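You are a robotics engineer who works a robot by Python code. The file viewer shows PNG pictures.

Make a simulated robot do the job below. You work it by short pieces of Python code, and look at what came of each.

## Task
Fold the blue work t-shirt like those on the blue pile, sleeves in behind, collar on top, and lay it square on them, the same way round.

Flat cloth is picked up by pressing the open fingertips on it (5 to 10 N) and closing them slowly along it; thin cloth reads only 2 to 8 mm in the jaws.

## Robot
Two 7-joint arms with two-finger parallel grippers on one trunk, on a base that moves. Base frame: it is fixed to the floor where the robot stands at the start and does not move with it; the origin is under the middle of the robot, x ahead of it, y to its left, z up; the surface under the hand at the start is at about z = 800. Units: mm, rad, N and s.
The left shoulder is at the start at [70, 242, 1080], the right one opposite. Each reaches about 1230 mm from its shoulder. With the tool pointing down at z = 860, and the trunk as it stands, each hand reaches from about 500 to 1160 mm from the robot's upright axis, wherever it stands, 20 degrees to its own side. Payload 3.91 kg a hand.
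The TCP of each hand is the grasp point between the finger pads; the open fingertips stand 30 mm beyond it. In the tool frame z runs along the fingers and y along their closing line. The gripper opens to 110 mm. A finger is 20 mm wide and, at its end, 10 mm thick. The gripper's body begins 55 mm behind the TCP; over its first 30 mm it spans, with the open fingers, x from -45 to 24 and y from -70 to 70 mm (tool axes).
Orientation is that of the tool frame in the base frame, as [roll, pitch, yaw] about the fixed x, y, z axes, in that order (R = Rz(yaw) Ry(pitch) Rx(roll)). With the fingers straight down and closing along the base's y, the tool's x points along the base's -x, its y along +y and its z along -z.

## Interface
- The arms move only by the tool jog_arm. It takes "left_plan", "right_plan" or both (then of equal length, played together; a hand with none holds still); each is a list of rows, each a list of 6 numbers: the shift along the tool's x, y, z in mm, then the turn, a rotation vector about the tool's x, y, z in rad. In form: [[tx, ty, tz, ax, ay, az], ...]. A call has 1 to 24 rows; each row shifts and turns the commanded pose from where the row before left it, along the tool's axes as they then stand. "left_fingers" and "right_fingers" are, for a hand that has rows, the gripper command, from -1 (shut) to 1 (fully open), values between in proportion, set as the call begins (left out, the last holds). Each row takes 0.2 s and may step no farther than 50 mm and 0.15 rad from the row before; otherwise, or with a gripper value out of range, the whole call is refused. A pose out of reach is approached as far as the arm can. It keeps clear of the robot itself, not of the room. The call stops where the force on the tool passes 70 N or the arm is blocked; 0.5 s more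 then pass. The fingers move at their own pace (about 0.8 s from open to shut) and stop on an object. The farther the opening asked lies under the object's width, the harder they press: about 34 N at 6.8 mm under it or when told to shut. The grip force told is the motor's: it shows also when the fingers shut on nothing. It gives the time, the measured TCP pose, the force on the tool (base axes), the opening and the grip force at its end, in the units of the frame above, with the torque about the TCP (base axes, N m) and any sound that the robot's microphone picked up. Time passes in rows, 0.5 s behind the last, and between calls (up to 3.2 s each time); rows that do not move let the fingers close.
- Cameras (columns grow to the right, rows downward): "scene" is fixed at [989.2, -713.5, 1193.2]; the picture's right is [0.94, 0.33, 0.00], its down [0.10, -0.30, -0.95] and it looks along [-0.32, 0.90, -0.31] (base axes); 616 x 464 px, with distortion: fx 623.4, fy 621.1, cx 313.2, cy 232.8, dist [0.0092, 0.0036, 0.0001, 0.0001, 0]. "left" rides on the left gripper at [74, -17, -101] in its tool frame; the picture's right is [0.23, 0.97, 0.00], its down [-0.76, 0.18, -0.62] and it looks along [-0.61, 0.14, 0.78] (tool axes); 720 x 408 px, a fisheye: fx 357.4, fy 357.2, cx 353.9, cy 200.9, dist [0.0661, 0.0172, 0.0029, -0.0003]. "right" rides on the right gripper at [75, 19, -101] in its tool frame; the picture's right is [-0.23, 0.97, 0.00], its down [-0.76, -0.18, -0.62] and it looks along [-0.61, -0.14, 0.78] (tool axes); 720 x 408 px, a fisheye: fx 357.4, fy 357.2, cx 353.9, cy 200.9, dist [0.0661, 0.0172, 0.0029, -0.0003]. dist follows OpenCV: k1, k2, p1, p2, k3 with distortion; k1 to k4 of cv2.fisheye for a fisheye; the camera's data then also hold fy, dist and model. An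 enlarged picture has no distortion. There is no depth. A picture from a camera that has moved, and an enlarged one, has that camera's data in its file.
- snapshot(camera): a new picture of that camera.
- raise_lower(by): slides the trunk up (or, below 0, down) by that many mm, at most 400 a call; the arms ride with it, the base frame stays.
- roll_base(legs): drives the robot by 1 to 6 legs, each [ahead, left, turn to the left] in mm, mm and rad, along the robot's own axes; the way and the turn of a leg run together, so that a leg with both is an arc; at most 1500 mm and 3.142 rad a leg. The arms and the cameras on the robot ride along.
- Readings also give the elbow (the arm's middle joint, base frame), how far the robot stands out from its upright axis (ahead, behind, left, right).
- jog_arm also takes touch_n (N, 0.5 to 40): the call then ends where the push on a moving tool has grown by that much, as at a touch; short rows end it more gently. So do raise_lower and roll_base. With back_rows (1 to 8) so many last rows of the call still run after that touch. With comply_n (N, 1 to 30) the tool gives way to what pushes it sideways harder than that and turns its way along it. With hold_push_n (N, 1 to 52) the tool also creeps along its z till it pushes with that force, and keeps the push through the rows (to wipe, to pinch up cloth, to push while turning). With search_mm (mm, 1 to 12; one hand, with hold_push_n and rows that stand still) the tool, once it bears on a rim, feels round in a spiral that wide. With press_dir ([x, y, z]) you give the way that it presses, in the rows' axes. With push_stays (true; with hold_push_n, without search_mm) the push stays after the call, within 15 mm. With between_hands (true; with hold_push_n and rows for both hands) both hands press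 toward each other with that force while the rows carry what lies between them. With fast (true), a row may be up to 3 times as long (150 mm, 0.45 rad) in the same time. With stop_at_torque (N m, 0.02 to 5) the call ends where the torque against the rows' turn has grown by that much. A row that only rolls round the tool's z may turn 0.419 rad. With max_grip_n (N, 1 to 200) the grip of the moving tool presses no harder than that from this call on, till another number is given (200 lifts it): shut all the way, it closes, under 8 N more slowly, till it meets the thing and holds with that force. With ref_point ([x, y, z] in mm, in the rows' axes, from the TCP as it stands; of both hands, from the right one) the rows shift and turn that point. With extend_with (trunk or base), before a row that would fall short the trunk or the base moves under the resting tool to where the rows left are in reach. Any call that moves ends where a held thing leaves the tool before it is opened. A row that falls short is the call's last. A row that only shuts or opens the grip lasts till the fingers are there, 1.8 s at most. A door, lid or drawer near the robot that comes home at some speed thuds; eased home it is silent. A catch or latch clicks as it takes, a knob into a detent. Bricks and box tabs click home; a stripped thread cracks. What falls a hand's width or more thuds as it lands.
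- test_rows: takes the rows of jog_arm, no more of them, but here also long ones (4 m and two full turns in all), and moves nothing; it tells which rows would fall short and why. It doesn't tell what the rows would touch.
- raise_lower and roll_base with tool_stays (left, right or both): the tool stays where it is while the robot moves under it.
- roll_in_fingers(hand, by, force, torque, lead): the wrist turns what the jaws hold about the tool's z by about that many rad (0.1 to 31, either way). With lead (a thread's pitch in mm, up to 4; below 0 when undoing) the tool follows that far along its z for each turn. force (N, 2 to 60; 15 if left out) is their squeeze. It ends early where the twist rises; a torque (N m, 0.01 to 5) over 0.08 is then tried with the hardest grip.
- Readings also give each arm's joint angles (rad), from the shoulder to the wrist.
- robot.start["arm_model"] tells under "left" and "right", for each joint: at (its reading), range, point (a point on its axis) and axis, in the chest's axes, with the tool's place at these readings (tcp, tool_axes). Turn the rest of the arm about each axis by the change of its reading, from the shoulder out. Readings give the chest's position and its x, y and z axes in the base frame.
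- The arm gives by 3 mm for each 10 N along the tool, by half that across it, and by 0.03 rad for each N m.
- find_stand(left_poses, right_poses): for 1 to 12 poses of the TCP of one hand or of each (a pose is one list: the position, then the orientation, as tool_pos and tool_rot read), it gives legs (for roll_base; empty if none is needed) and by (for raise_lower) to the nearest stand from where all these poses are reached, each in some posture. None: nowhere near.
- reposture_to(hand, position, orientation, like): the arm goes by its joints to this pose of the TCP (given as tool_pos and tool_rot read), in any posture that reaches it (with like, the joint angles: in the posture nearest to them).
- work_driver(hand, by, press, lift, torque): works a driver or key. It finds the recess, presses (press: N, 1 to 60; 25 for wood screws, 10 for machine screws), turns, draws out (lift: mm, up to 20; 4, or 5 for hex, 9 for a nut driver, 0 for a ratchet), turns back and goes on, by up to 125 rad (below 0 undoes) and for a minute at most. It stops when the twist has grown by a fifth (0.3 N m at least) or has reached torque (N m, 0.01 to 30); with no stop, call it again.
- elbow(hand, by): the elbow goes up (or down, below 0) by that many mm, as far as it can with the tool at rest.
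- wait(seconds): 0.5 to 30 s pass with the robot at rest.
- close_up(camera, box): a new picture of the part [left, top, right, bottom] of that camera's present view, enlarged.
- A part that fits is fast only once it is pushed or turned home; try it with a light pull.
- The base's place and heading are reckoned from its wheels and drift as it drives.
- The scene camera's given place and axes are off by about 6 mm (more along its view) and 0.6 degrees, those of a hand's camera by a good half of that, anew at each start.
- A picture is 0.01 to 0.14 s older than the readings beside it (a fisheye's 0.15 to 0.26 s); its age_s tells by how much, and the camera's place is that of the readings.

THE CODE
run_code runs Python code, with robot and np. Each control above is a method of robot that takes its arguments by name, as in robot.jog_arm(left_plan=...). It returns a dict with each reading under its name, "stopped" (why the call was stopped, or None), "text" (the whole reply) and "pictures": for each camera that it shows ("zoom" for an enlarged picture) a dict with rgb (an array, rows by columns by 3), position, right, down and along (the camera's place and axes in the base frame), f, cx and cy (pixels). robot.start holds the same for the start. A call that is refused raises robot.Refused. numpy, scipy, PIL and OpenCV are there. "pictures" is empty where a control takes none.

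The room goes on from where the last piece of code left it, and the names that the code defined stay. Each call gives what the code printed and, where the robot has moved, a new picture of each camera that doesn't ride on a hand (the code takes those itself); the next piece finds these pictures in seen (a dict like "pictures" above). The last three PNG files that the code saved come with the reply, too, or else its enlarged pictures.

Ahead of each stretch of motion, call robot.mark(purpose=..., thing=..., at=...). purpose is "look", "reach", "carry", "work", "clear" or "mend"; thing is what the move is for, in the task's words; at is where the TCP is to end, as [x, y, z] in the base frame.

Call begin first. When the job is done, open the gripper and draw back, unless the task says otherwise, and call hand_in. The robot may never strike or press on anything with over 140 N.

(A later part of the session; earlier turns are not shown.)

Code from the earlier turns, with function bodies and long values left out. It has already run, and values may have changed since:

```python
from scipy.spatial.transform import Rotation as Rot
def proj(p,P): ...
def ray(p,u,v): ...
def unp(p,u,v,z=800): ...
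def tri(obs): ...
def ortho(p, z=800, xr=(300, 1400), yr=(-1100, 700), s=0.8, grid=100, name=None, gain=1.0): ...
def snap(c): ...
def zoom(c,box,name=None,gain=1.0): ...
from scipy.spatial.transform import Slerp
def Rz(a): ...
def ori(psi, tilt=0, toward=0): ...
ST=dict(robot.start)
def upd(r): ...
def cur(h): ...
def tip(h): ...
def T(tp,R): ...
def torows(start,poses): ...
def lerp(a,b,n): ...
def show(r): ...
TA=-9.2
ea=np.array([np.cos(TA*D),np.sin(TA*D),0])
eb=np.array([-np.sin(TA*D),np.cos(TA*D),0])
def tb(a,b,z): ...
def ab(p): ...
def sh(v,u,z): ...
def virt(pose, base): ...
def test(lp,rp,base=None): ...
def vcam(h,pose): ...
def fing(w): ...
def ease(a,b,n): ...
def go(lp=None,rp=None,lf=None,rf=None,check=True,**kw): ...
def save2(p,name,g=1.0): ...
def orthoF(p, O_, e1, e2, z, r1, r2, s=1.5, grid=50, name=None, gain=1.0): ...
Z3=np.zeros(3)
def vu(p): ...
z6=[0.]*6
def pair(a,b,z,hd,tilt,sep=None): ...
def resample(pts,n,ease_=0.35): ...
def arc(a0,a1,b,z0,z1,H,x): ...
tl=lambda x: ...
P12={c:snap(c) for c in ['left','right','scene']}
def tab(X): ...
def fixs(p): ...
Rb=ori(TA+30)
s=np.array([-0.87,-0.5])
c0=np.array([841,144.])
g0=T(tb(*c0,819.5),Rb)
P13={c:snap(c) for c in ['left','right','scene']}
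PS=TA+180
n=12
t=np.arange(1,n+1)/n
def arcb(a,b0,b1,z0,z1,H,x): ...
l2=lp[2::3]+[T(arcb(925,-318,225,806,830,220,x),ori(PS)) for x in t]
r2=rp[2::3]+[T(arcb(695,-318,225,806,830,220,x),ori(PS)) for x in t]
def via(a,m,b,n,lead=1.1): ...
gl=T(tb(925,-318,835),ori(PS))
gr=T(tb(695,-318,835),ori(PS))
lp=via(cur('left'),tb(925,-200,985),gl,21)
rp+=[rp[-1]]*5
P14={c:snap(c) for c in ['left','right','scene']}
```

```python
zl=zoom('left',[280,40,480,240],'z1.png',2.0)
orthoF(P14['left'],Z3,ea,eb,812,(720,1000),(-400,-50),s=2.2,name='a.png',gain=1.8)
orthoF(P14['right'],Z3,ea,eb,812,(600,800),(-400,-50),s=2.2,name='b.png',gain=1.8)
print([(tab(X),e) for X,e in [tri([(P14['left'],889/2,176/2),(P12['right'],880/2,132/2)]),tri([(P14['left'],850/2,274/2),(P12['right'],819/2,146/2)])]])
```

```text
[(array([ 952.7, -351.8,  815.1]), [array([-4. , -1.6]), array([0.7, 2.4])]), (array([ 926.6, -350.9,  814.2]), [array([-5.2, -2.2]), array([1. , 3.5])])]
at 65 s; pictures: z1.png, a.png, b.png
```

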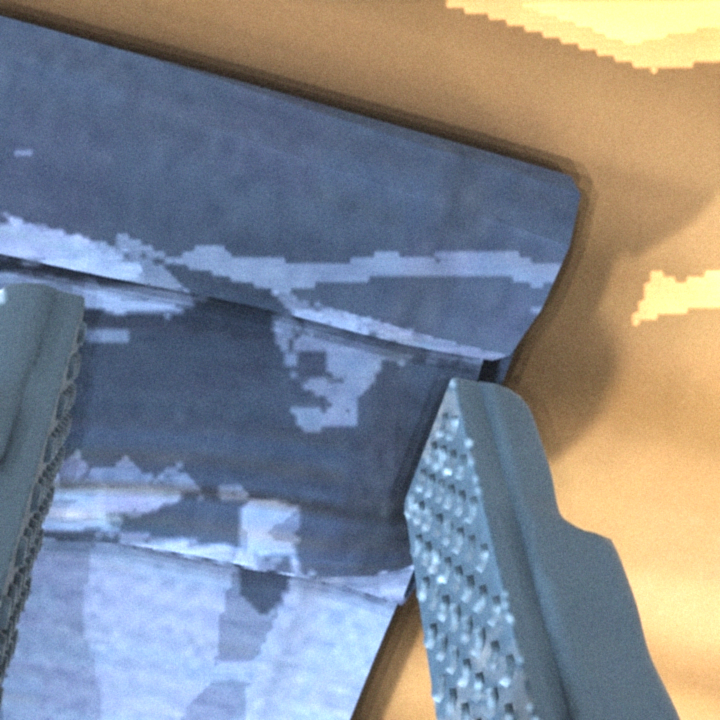

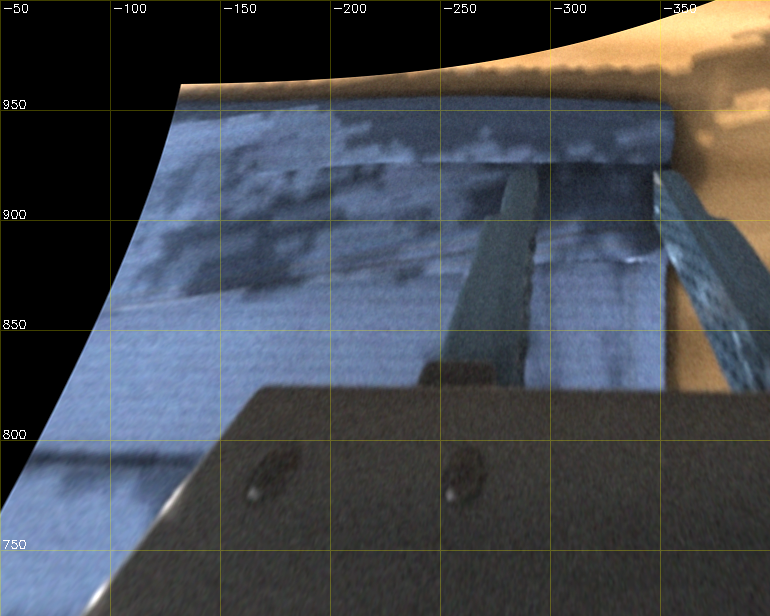

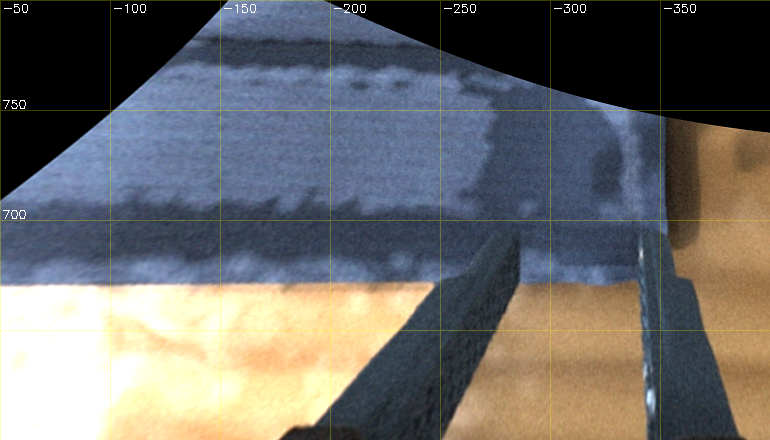

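```python
lp=lerp(cur('left'),T(tb(928,-318,815),ori(PS)),3); rp=lerp(cur('right'),T(tb(697,-318,814),ori(PS)),3)
r=upd(robot.jog_arm(left_plan=torows(cur('left'),lp)+[z6]*6,right_plan=torows(cur('right'),rp)+[z6]*6,hold_push_n=7)); show(r)
if min(ST['left_force'][2],ST['right_force'][2])>4.5:
    r=upd(robot.jog_arm(left_plan=[z6]*7,right_plan=[z6]*7,left_fingers=-1,right_fingers=-1,hold_push_n=7,max_grip_n=30)); show(r)
P15={c:snap(c) for c in ['left','right','scene']}
save2(P15['left'],'left.png',1.5);save2(P15['right'],'right.png',1.5)
```

```text
t 67.0 stopped: None
  left tip [ 864.7 -462.8  805.8] F [-0.4, 0.1, 7.6] w 43.8 gf 0.1 q [1.585, -0.195, -1.709, 0.911, -1.482, 1.456, 1.093] el [666.0, 5.0, 1083.0]
  right tip [ 637.4 -425.   804.6] F [-0.2, 2.4, 7.6] w 44.4 gf 0.2 q [1.841, 1.122, -1.991, 2.152, -1.578, 1.361, 1.016] el [280.0, -761.0, 1136.0]
t 70.0 stopped: None
  left tip [ 865.  -462.8  805.7] F [0.0, -0.3, 6.3] w 3.5 gf 34.2 q [1.585, -0.197, -1.709, 0.908, -1.48, 1.459, 1.091] el [666.0, 4.0, 1082.0]
  right tip [ 637.5 -424.7  805.1] F [0.9, 2.5, 7.0] w 5.8 gf 32.6 q [1.84, 1.124, -1.988, 2.155, -1.583, 1.361, 1.012] el [279.0, -762.0, 1136.0]
at 70 s; pictures: scene, left.png, right.png
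```

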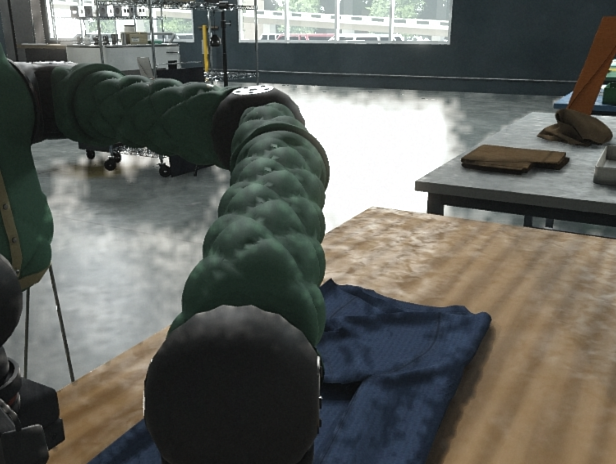

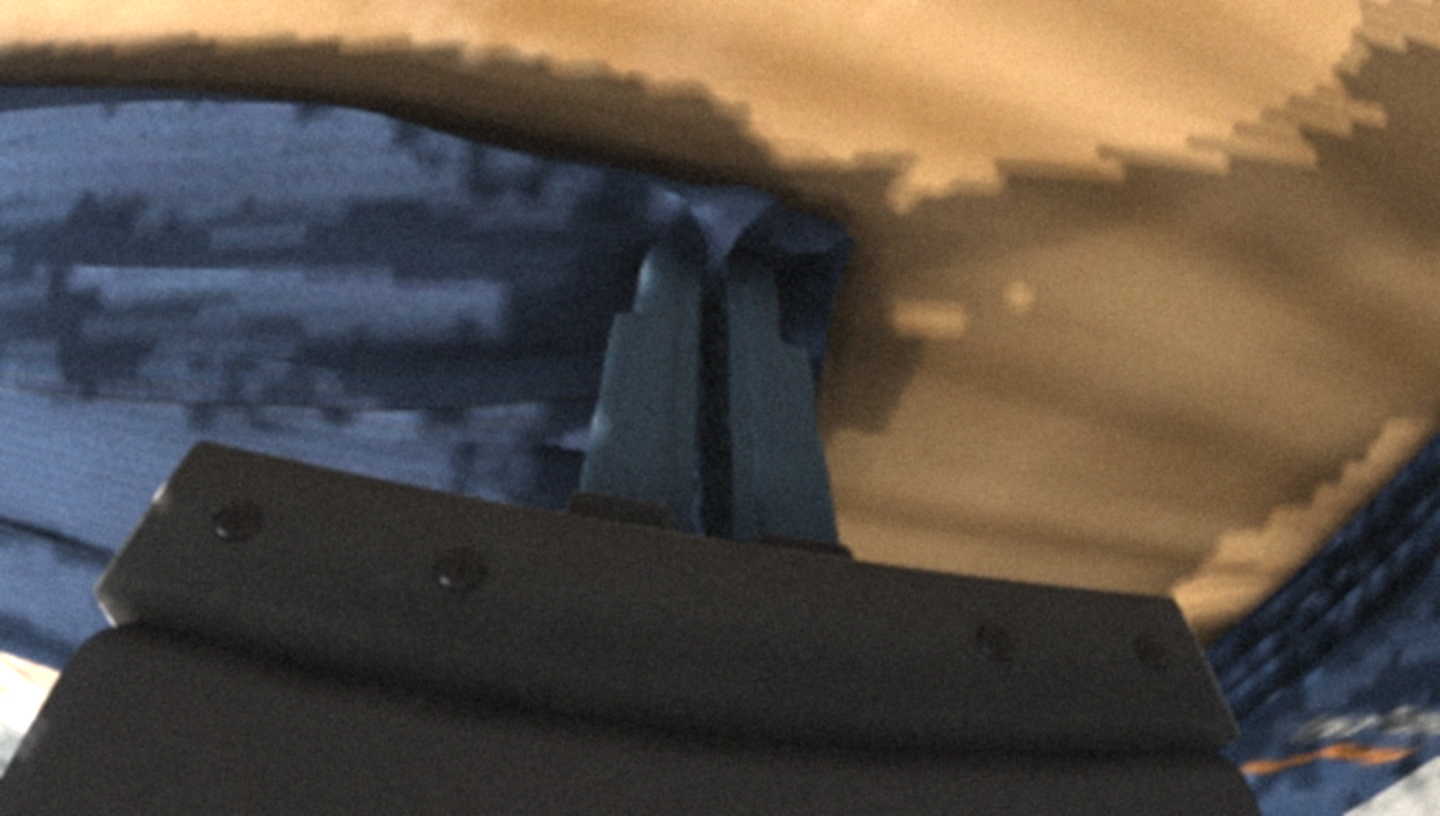

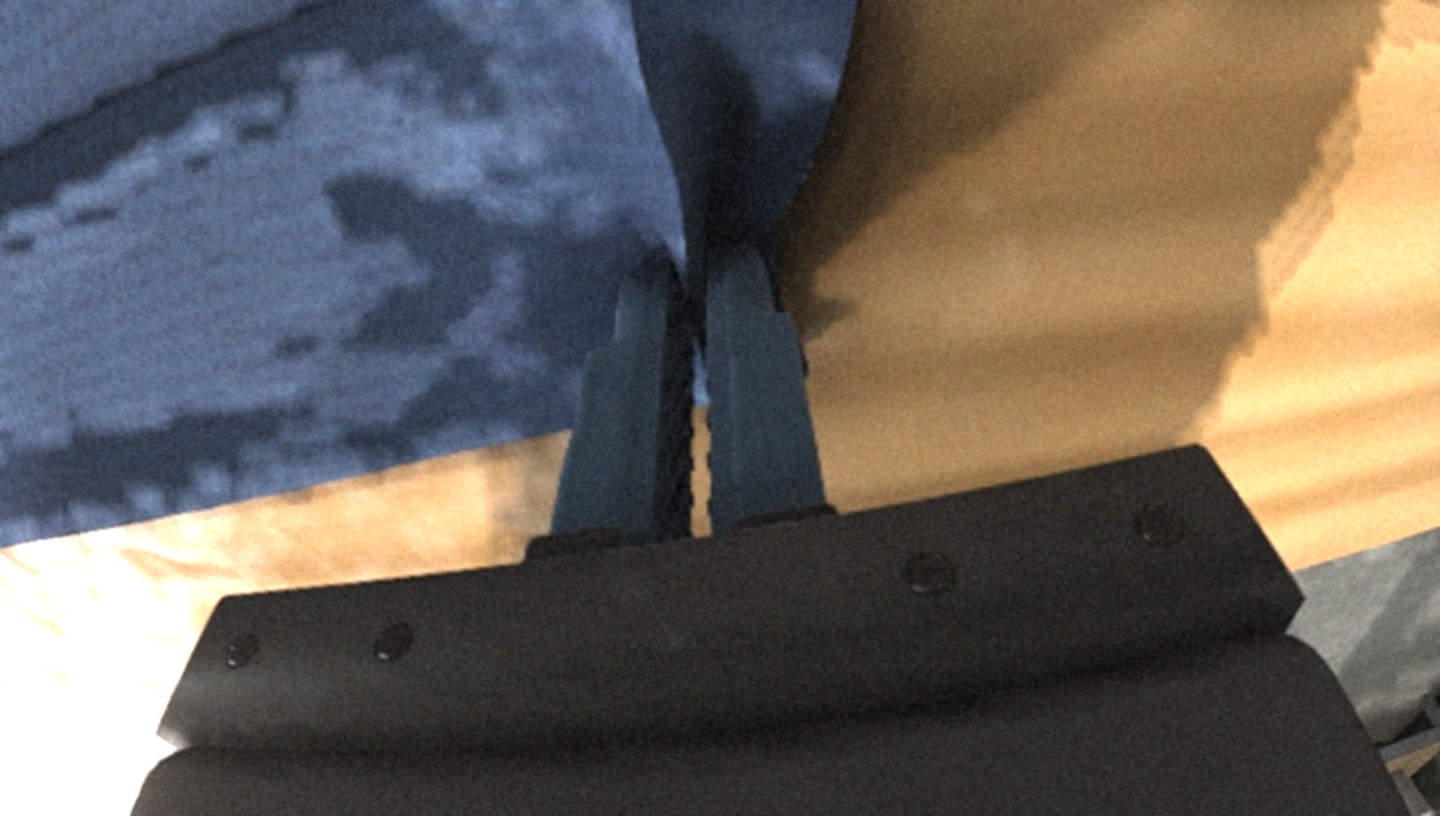

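```python
S15=fixs(P15['scene'])
print('far shoulder',tab(unp(S15,490,313,816)),'far neck',tab(unp(S15,463,305,804)),'near sh',tab(unp(S15,331,279,816)))
B1=228
n=12; t=np.arange(1,n+1)/n; t=0.5*(0.5*t+0.5*(3*t*t-2*t**3))
lp=[T(arcb(928+2*min(1,4*x),-318,B1,806,832,215,x),ori(PS)) for x in t]
rp=[T(arcb(697-2*min(1,4*x),-318,B1,805,832,215,x),ori(PS)) for x in t]
robot.mark(purpose="work",thing="hem of the blue work t-shirt",at=list(T(tb(930,B1,832),ori(PS))[0].round()))
r=go(lp,rp)
P16={c:snap(c) for c in ['left','right','scene']}
save2(P16['left'],'left.png',1.5);save2(P16['right'],'right.png',1.5);save2(P16['scene'],'scene.png',1.6)
```

```text
far shoulder [928.8 293.7 816. ] far neck [880.9 329.9 804. ] near sh [670.4 302.6 816. ]
t 72.9 stopped: None
  left tip [ 909.9 -193.6 1032. ] F [0.1, 0.4, -0.1] w 3.5 gf 33.9 q [1.813, 0.291, -1.59, 1.36, -1.363, 1.662, 1.066] el [696.0, 265.0, 1206.0]
  right tip [ 679.7 -156.  1031.3] F [1.0, 2.1, -0.8] w 5.5 gf 32.3 q [2.053, 0.637, -1.763, 2.046, -1.196, 1.489, 1.368] el [454.0, -606.0, 1285.0]
at 73 s; pictures: scene, left.png, right.png, scene.png
```

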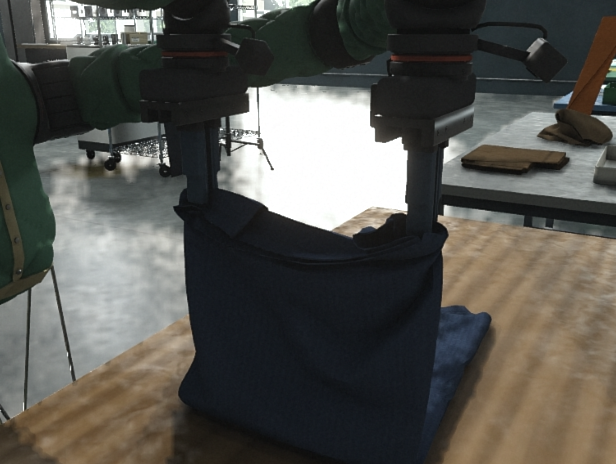

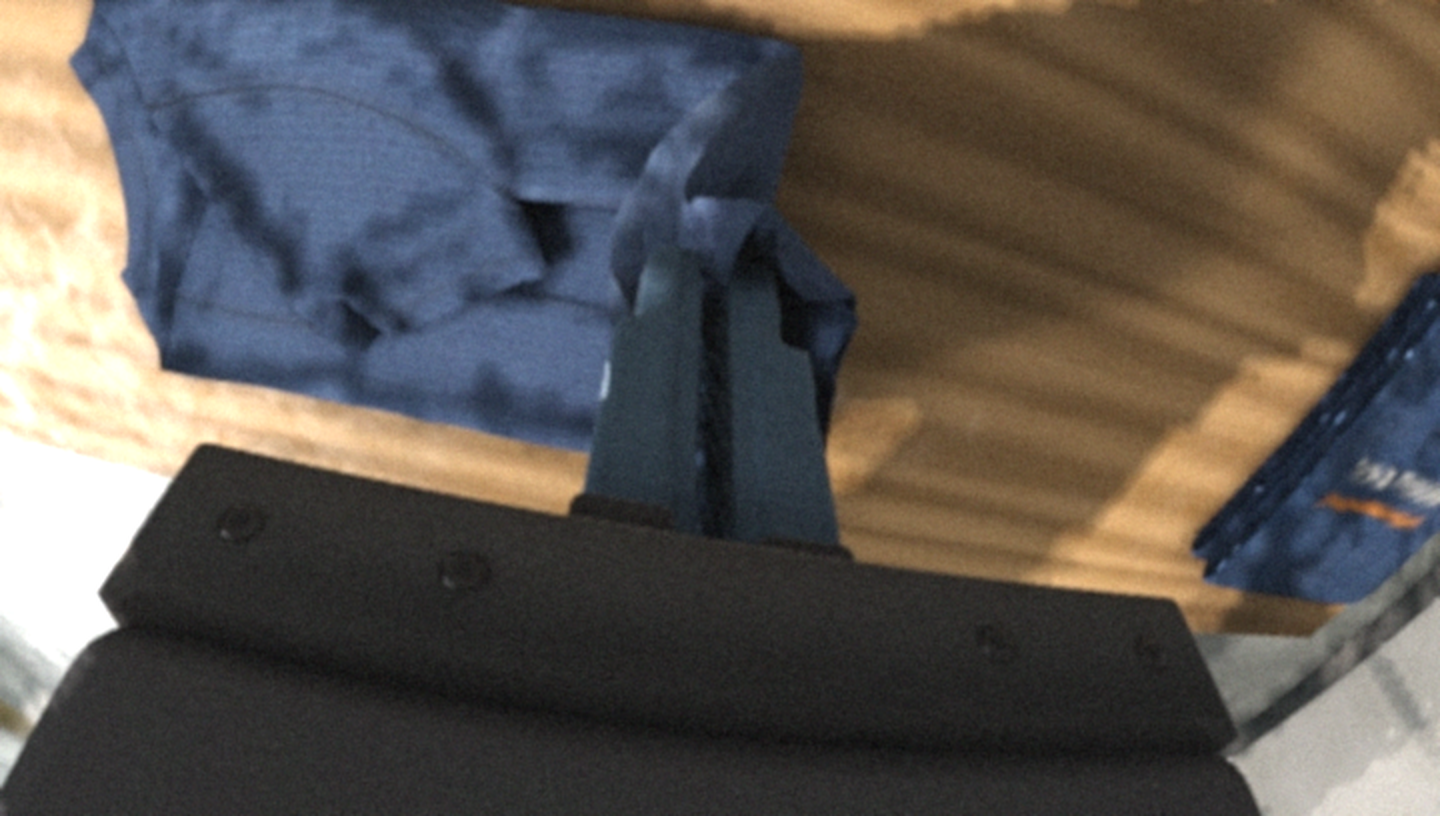

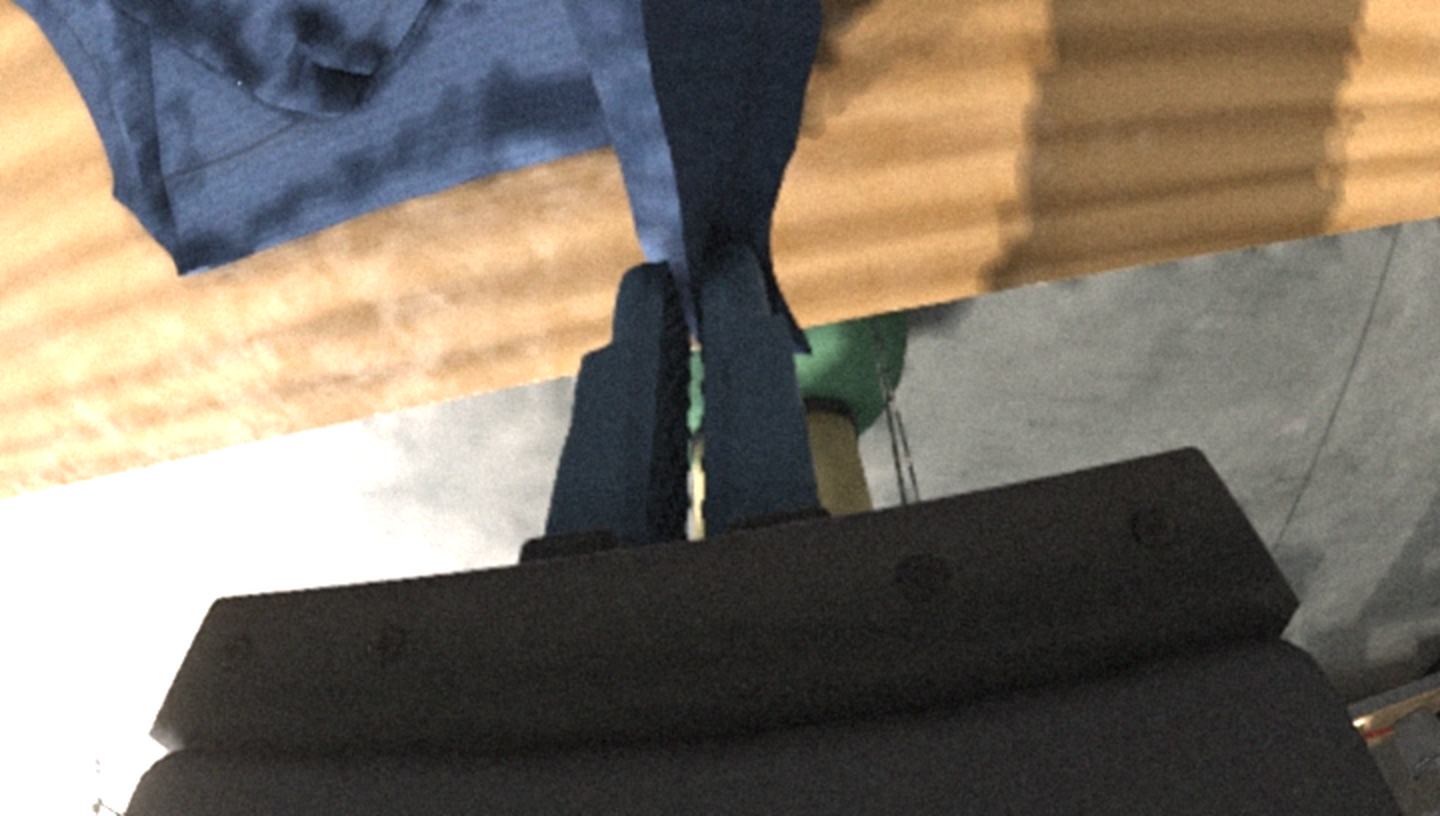

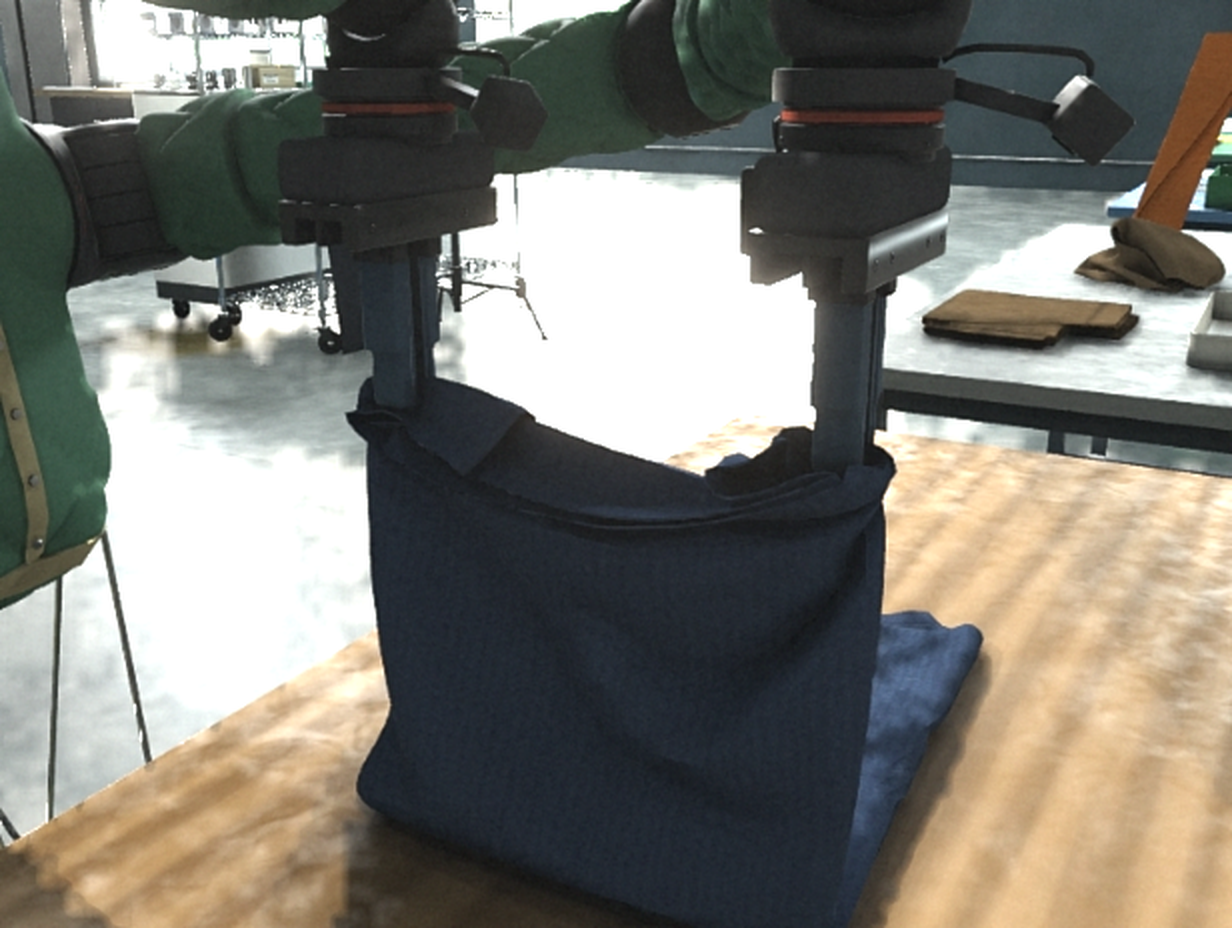

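```python
n=13; t=np.arange(1,n+1)/n; t=0.5+0.5*(0.5*t+0.5*(3*t*t-2*t**3))
lp=[T(arcb(930+5*min(1,4*(x-.5)),-318,B1,806,834,215,x),ori(PS)) for x in t]
rp=[T(arcb(695-1*min(1,4*(x-.5)),-318,B1,805,834,215,x),ori(PS)) for x in t]
r=go(lp,rp)
P17={c:snap(c) for c in ['left','right','scene']}
save2(P17['left'],'left.png',1.5);save2(P17['right'],'right.png',1.5)
orthoF(fixs(P17['scene']),Z3,ea,eb,812,(600,1020),(-200,380),s=2,name='c.png',gain=2.2)
```

```text
t 77.8 stopped: None
  left tip [959.5  77.  835.2] F [0.0, 0.7, 0.6] w 3.5 gf 34.0 q [1.63, 0.705, -1.684, 1.562, -1.536, 1.492, 0.853] el [650.0, 477.0, 1101.0]
  right tip [721.1 114.7 833.7] F [0.8, 1.7, -0.1] w 5.5 gf 31.8 q [1.827, 0.105, -1.869, 1.773, -1.375, 1.258, 1.604] el [613.0, -356.0, 1207.0]
at 78 s; pictures: scene, left.png, right.png, c.png
```

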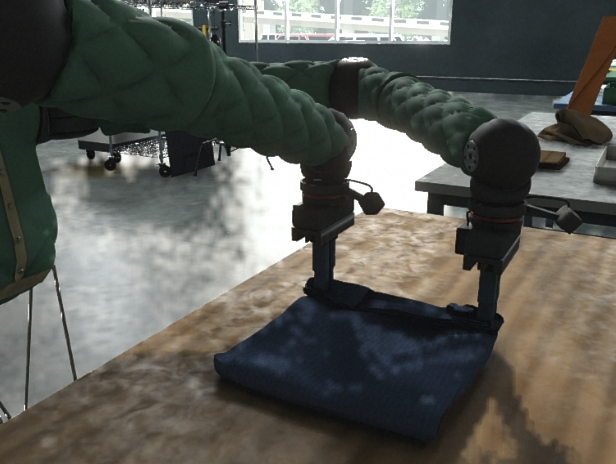

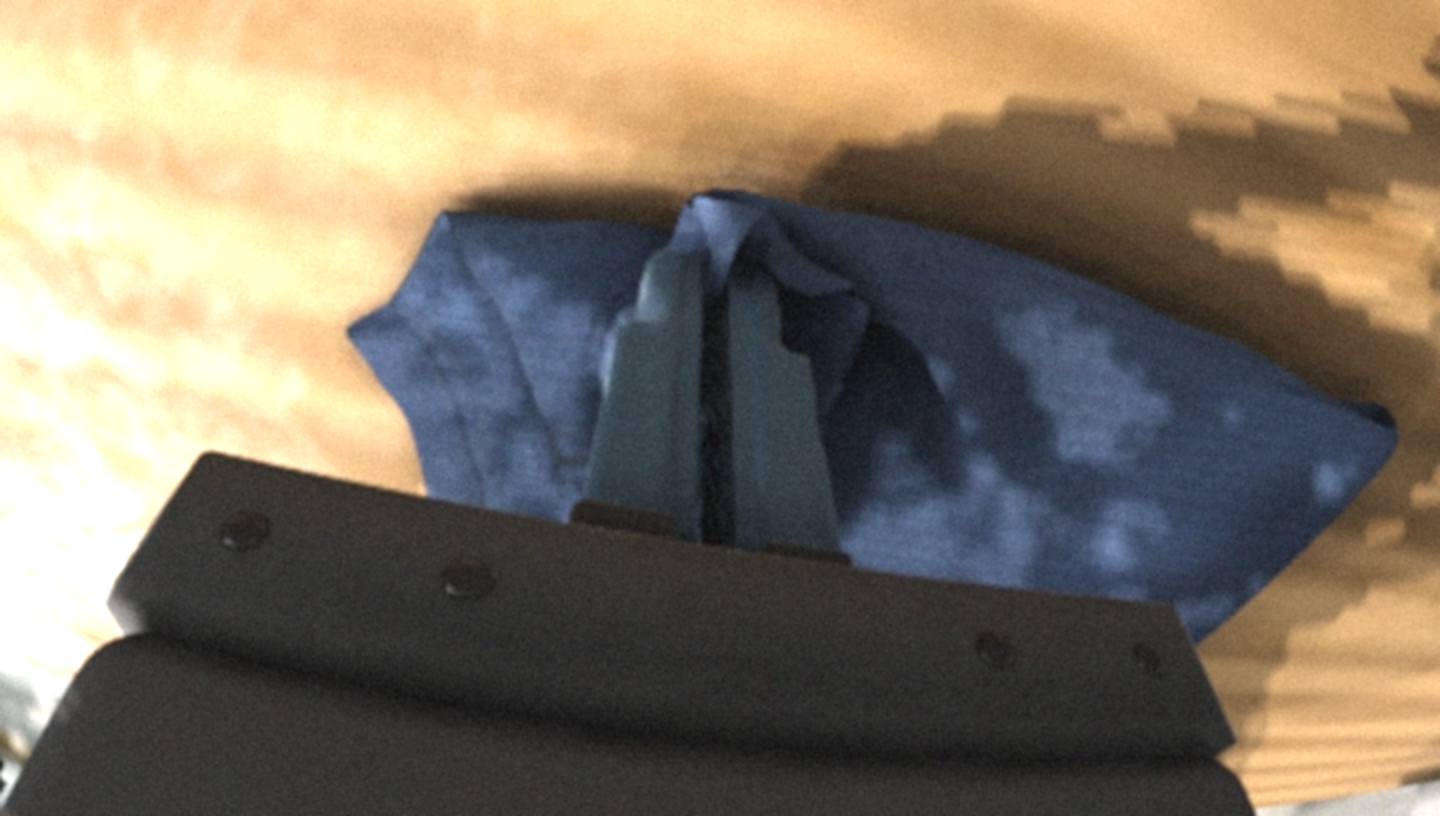

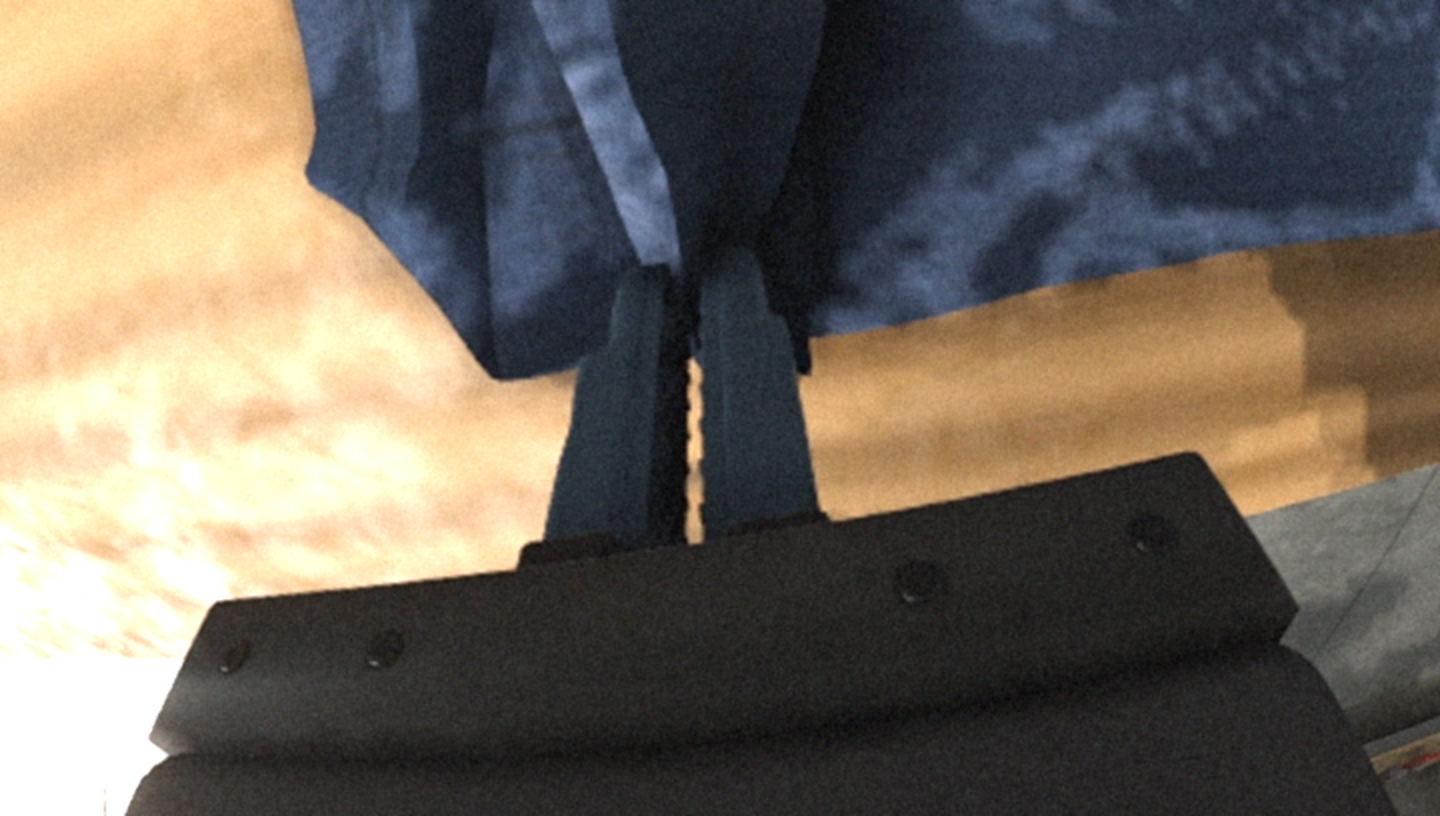

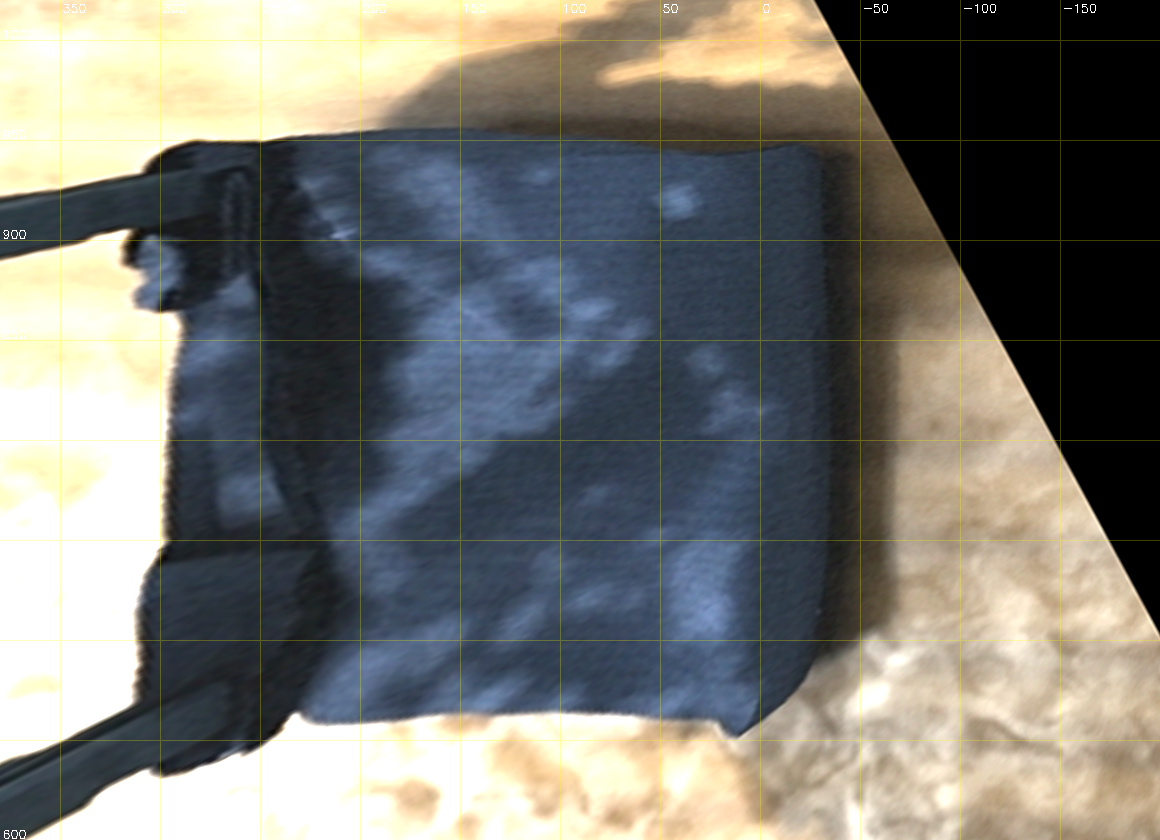

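```python
print([tab(unp(P17['left'],1397/2,430/2,z)) for z in (815,825,835)], tab(unp(P17['left'],347/2,332/2,804)), tab(unp(P17['left'],442/2,212/2,816)), tab(unp(P17['right'],498/2,378/2,816)))
r=go(ease(cur('left'),T(tb(933,241,832),ori(PS)),3),ease(cur('right'),T(tb(695,240,832),ori(PS)),3))
robot.mark(purpose="clear",thing="hem of the blue work t-shirt",at=list(T(tb(925,195,878),ori(PS))[0].round()))
off=[(0,0),(0,1),(0,4),(0,14),(-2,28),(-12,40),(-30,46),(-45,46)]
r=go([T(tb(933+d/5,241+d,832+h),ori(PS)) for d,h in off],[T(tb(695-d/5,240+d,832+h),ori(PS)) for d,h in off],lf=30,rf=30)
P18={c:snap(c) for c in ['left','right','scene']}
save2(P18['left'],'left.png',1.5);save2(P18['right'],'right.png',1.5)
zs=zoom('scene',[280,240,520,400],'z1.png',2.8)
```

```text
[array([939. , -33.7, 815. ]), array([943.6, -15.2, 825. ]), array([948.2,   3.3, 835. ])] [883.3 323.3 804. ] [932.5 291.8 816. ] [673.6 288.4 816. ]
t 79.0 stopped: None
  left tip [959.7  88.  831.7] F [0.4, 0.2, 0.1] w 3.5 gf 34.0 q [1.625, 0.721, -1.684, 1.567, -1.538, 1.491, 0.833] el [646.0, 484.0, 1099.0]
  right tip [723.8 125.3 832.1] F [0.6, 1.5, 0.0] w 5.5 gf 32.0 q [1.822, 0.086, -1.868, 1.754, -1.374, 1.26, 1.604] el [616.0, -346.0, 1204.0]
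t 82.0 stopped: None
  left tip [942.5  44.5 879.2] F [0.1, 0.5, 0.0] w 30.4 gf 0.1 q [1.679, 0.677, -1.672, 1.595, -1.503, 1.529, 0.911] el [656.0, 463.0, 1124.0]
  right tip [725.9  78.7 878. ] F [1.0, 2.0, -0.4] w 30.4 gf 0.1 q [1.878, 0.175, -1.845, 1.808, -1.328, 1.295, 1.569] el [598.0, -392.0, 1233.0]
at 82 s; pictures: scene, left.png, right.png, z1.png
```

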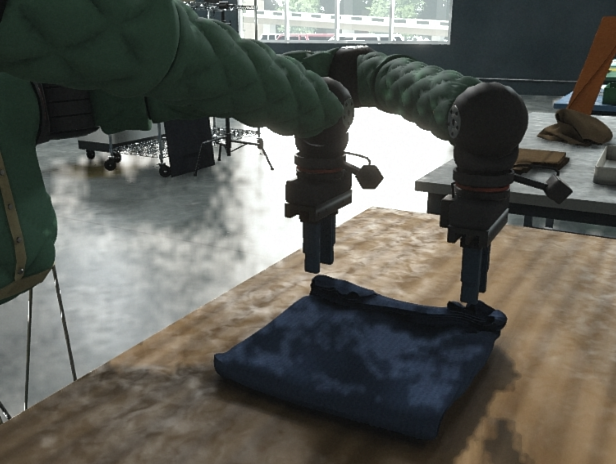

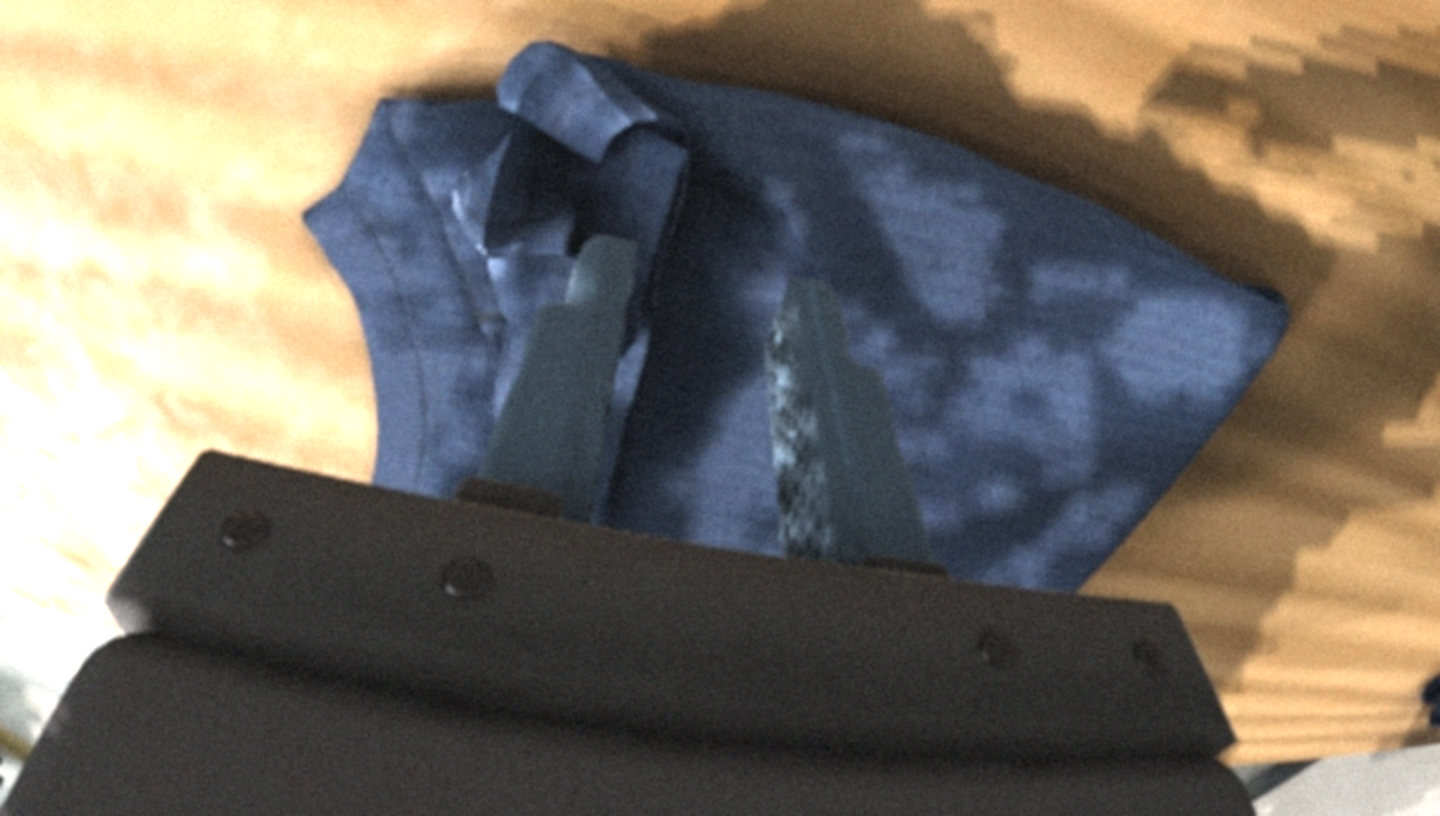

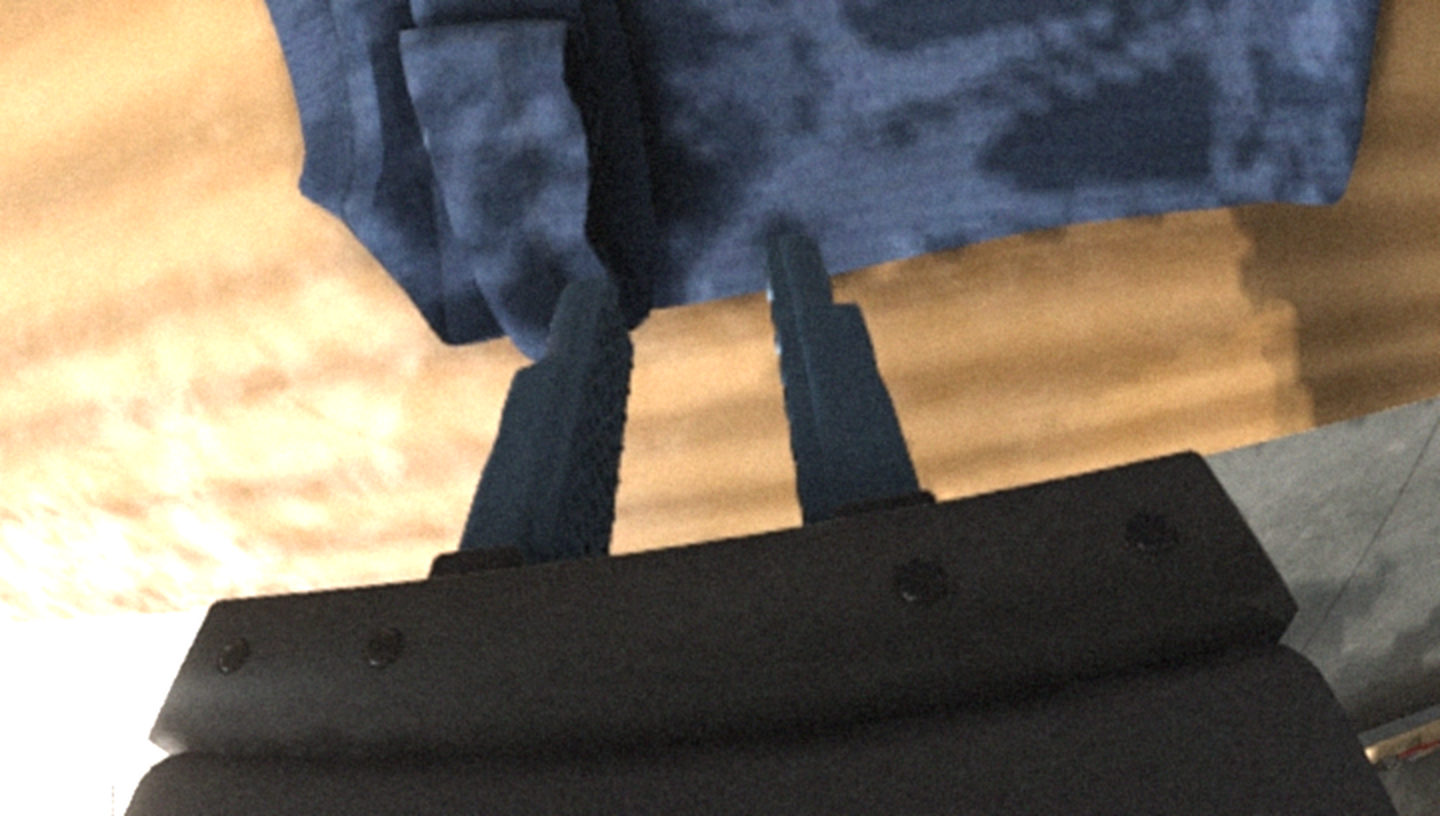

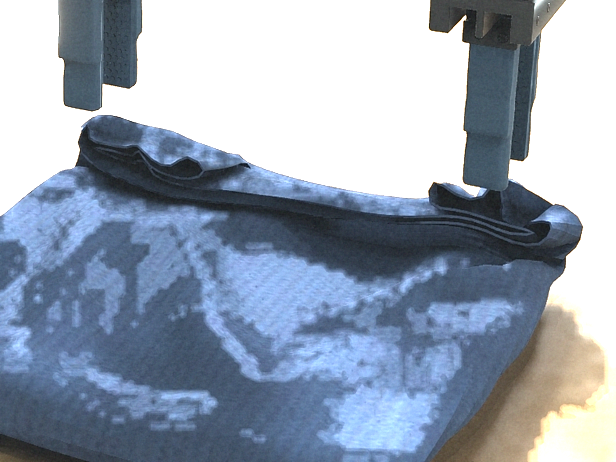

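```python
zs_=fixs(zs); Lc,Rc=P18['left'],P18['right']
for nm,o in dict(flapcorner=[(zs_,248,165),(Rc,565/2,22/2)],farcorner=[(zs_,578,245),(Lc,660/2,122/2)],faredge=[(zs_,535,245),(Lc,690/2,150/2)],farbump=[(zs_,505,180),(Lc,487/2,250/2)],nearcorner=[(zs_,80,143),(Rc,650/2,312/2)]).items():
    X,e=tri(o); print(nm,tab(X),e)
orthoF(Lc,Z3,ea,eb,835,(760,1000),(-60,360),s=2.2,name='a.png',gain=2)
orthoF(Rc,Z3,ea,eb,835,(620,800),(-60,360),s=2.2,name='b.png',gain=2)
z2=zoom('scene',[430,285,520,353],'z2.png',3.5)
```

```text
flapcorner [773.5 214.7 843.5] [array([-20.9,  -1.3]), array([-16.5, -20.5])]
farcorner [956.1 211.6 842.3] [array([-17.7,  -8.4]), array([  3.7, -19.5])]
faredge [943.3 202.9 839.9] [array([-5.1, -2.6]), array([ 1. , -5.5])]
farbump [914.9 246.3 854.2] [array([-7. , -5.3]), array([ 1.8, -9. ])]
nearcorner [681.5 213.8 838.1] [array([0.2, 0. ]), array([0.1, 0.2])]
at 82 s; pictures: a.png, b.png, z2.png
```

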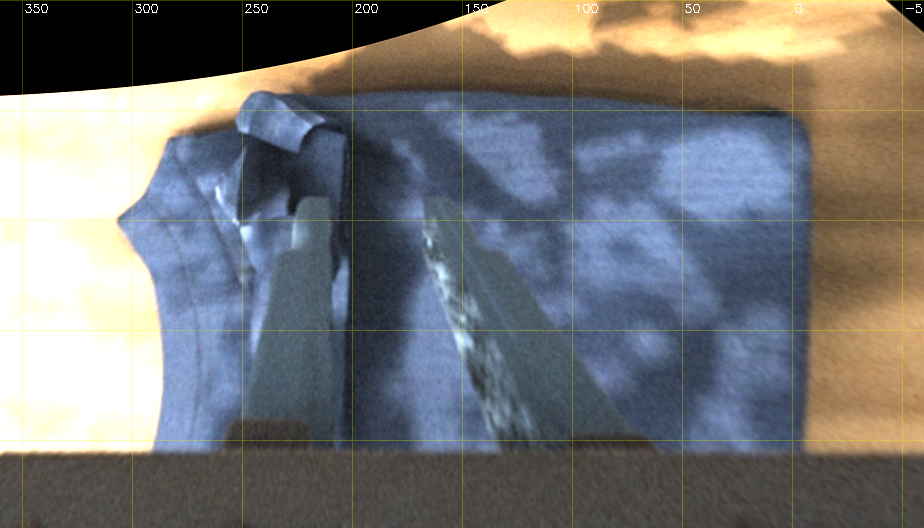

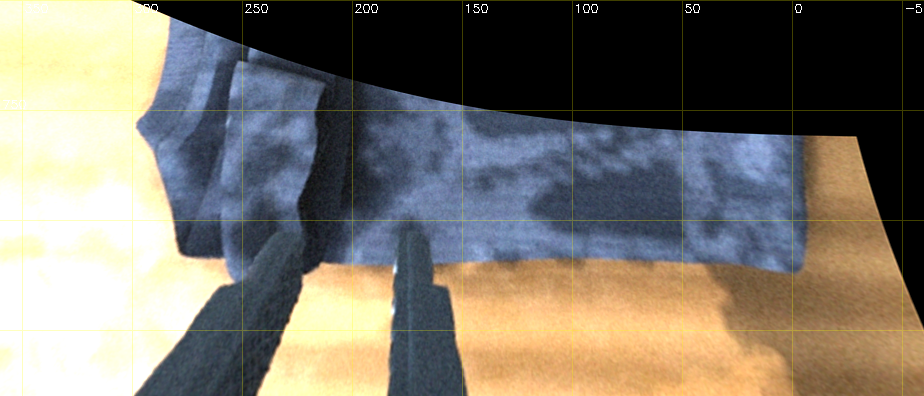

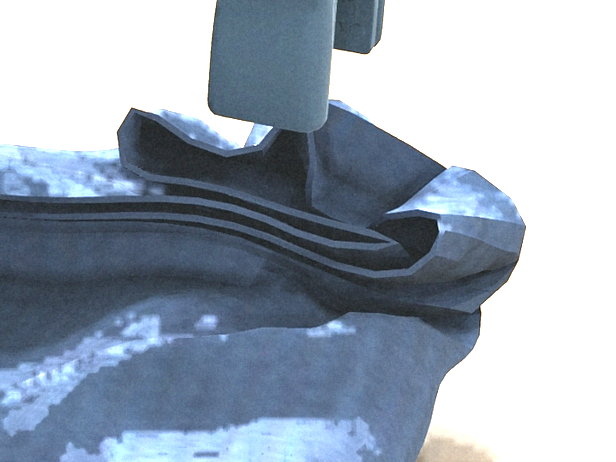

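```python
robot.mark(purpose="work",thing="hem of the blue work t-shirt",at=list(T(tb(922,335,870),ori(PS))[0].round()))
path=[(186,868),(176,853),(171,840),(174,834),(183,833),(194,833),(206,833),(219,833),(232,832.5),(245,832),(258,831),(271,830),(284,829),(297,828),(310,828),(322,831),(330,843),(333,862),(328,885),(315,905)]
r=go([T(tb(922,b,z),ori(PS)) for b,z in path],[T(tb(712,b,z),ori(PS)) for b,z in path])
P19={c:snap(c) for c in ['left','right','scene']}
save2(P19['left'],'left.png',1.5);save2(P19['right'],'right.png',1.5)
zs=zoom('scene',[200,230,540,460],'z1.png',2.8)
```

```text
t 86.7 stopped: None
  left tip [961.7 164.6 904.1] F [0.0, 0.3, 0.0] w 30.4 gf 0.1 q [1.703, 0.827, -1.66, 1.585, -1.485, 1.573, 0.745] el [614.0, 533.0, 1128.0]
  right tip [753.5 198.6 905.1] F [0.6, 2.2, -0.2] w 30.4 gf 0.1 q [1.862, -0.033, -1.778, 1.573, -1.286, 1.358, 1.552] el [617.0, -280.0, 1227.0]
at 87 s; pictures: scene, left.png, right.png, z1.png
```

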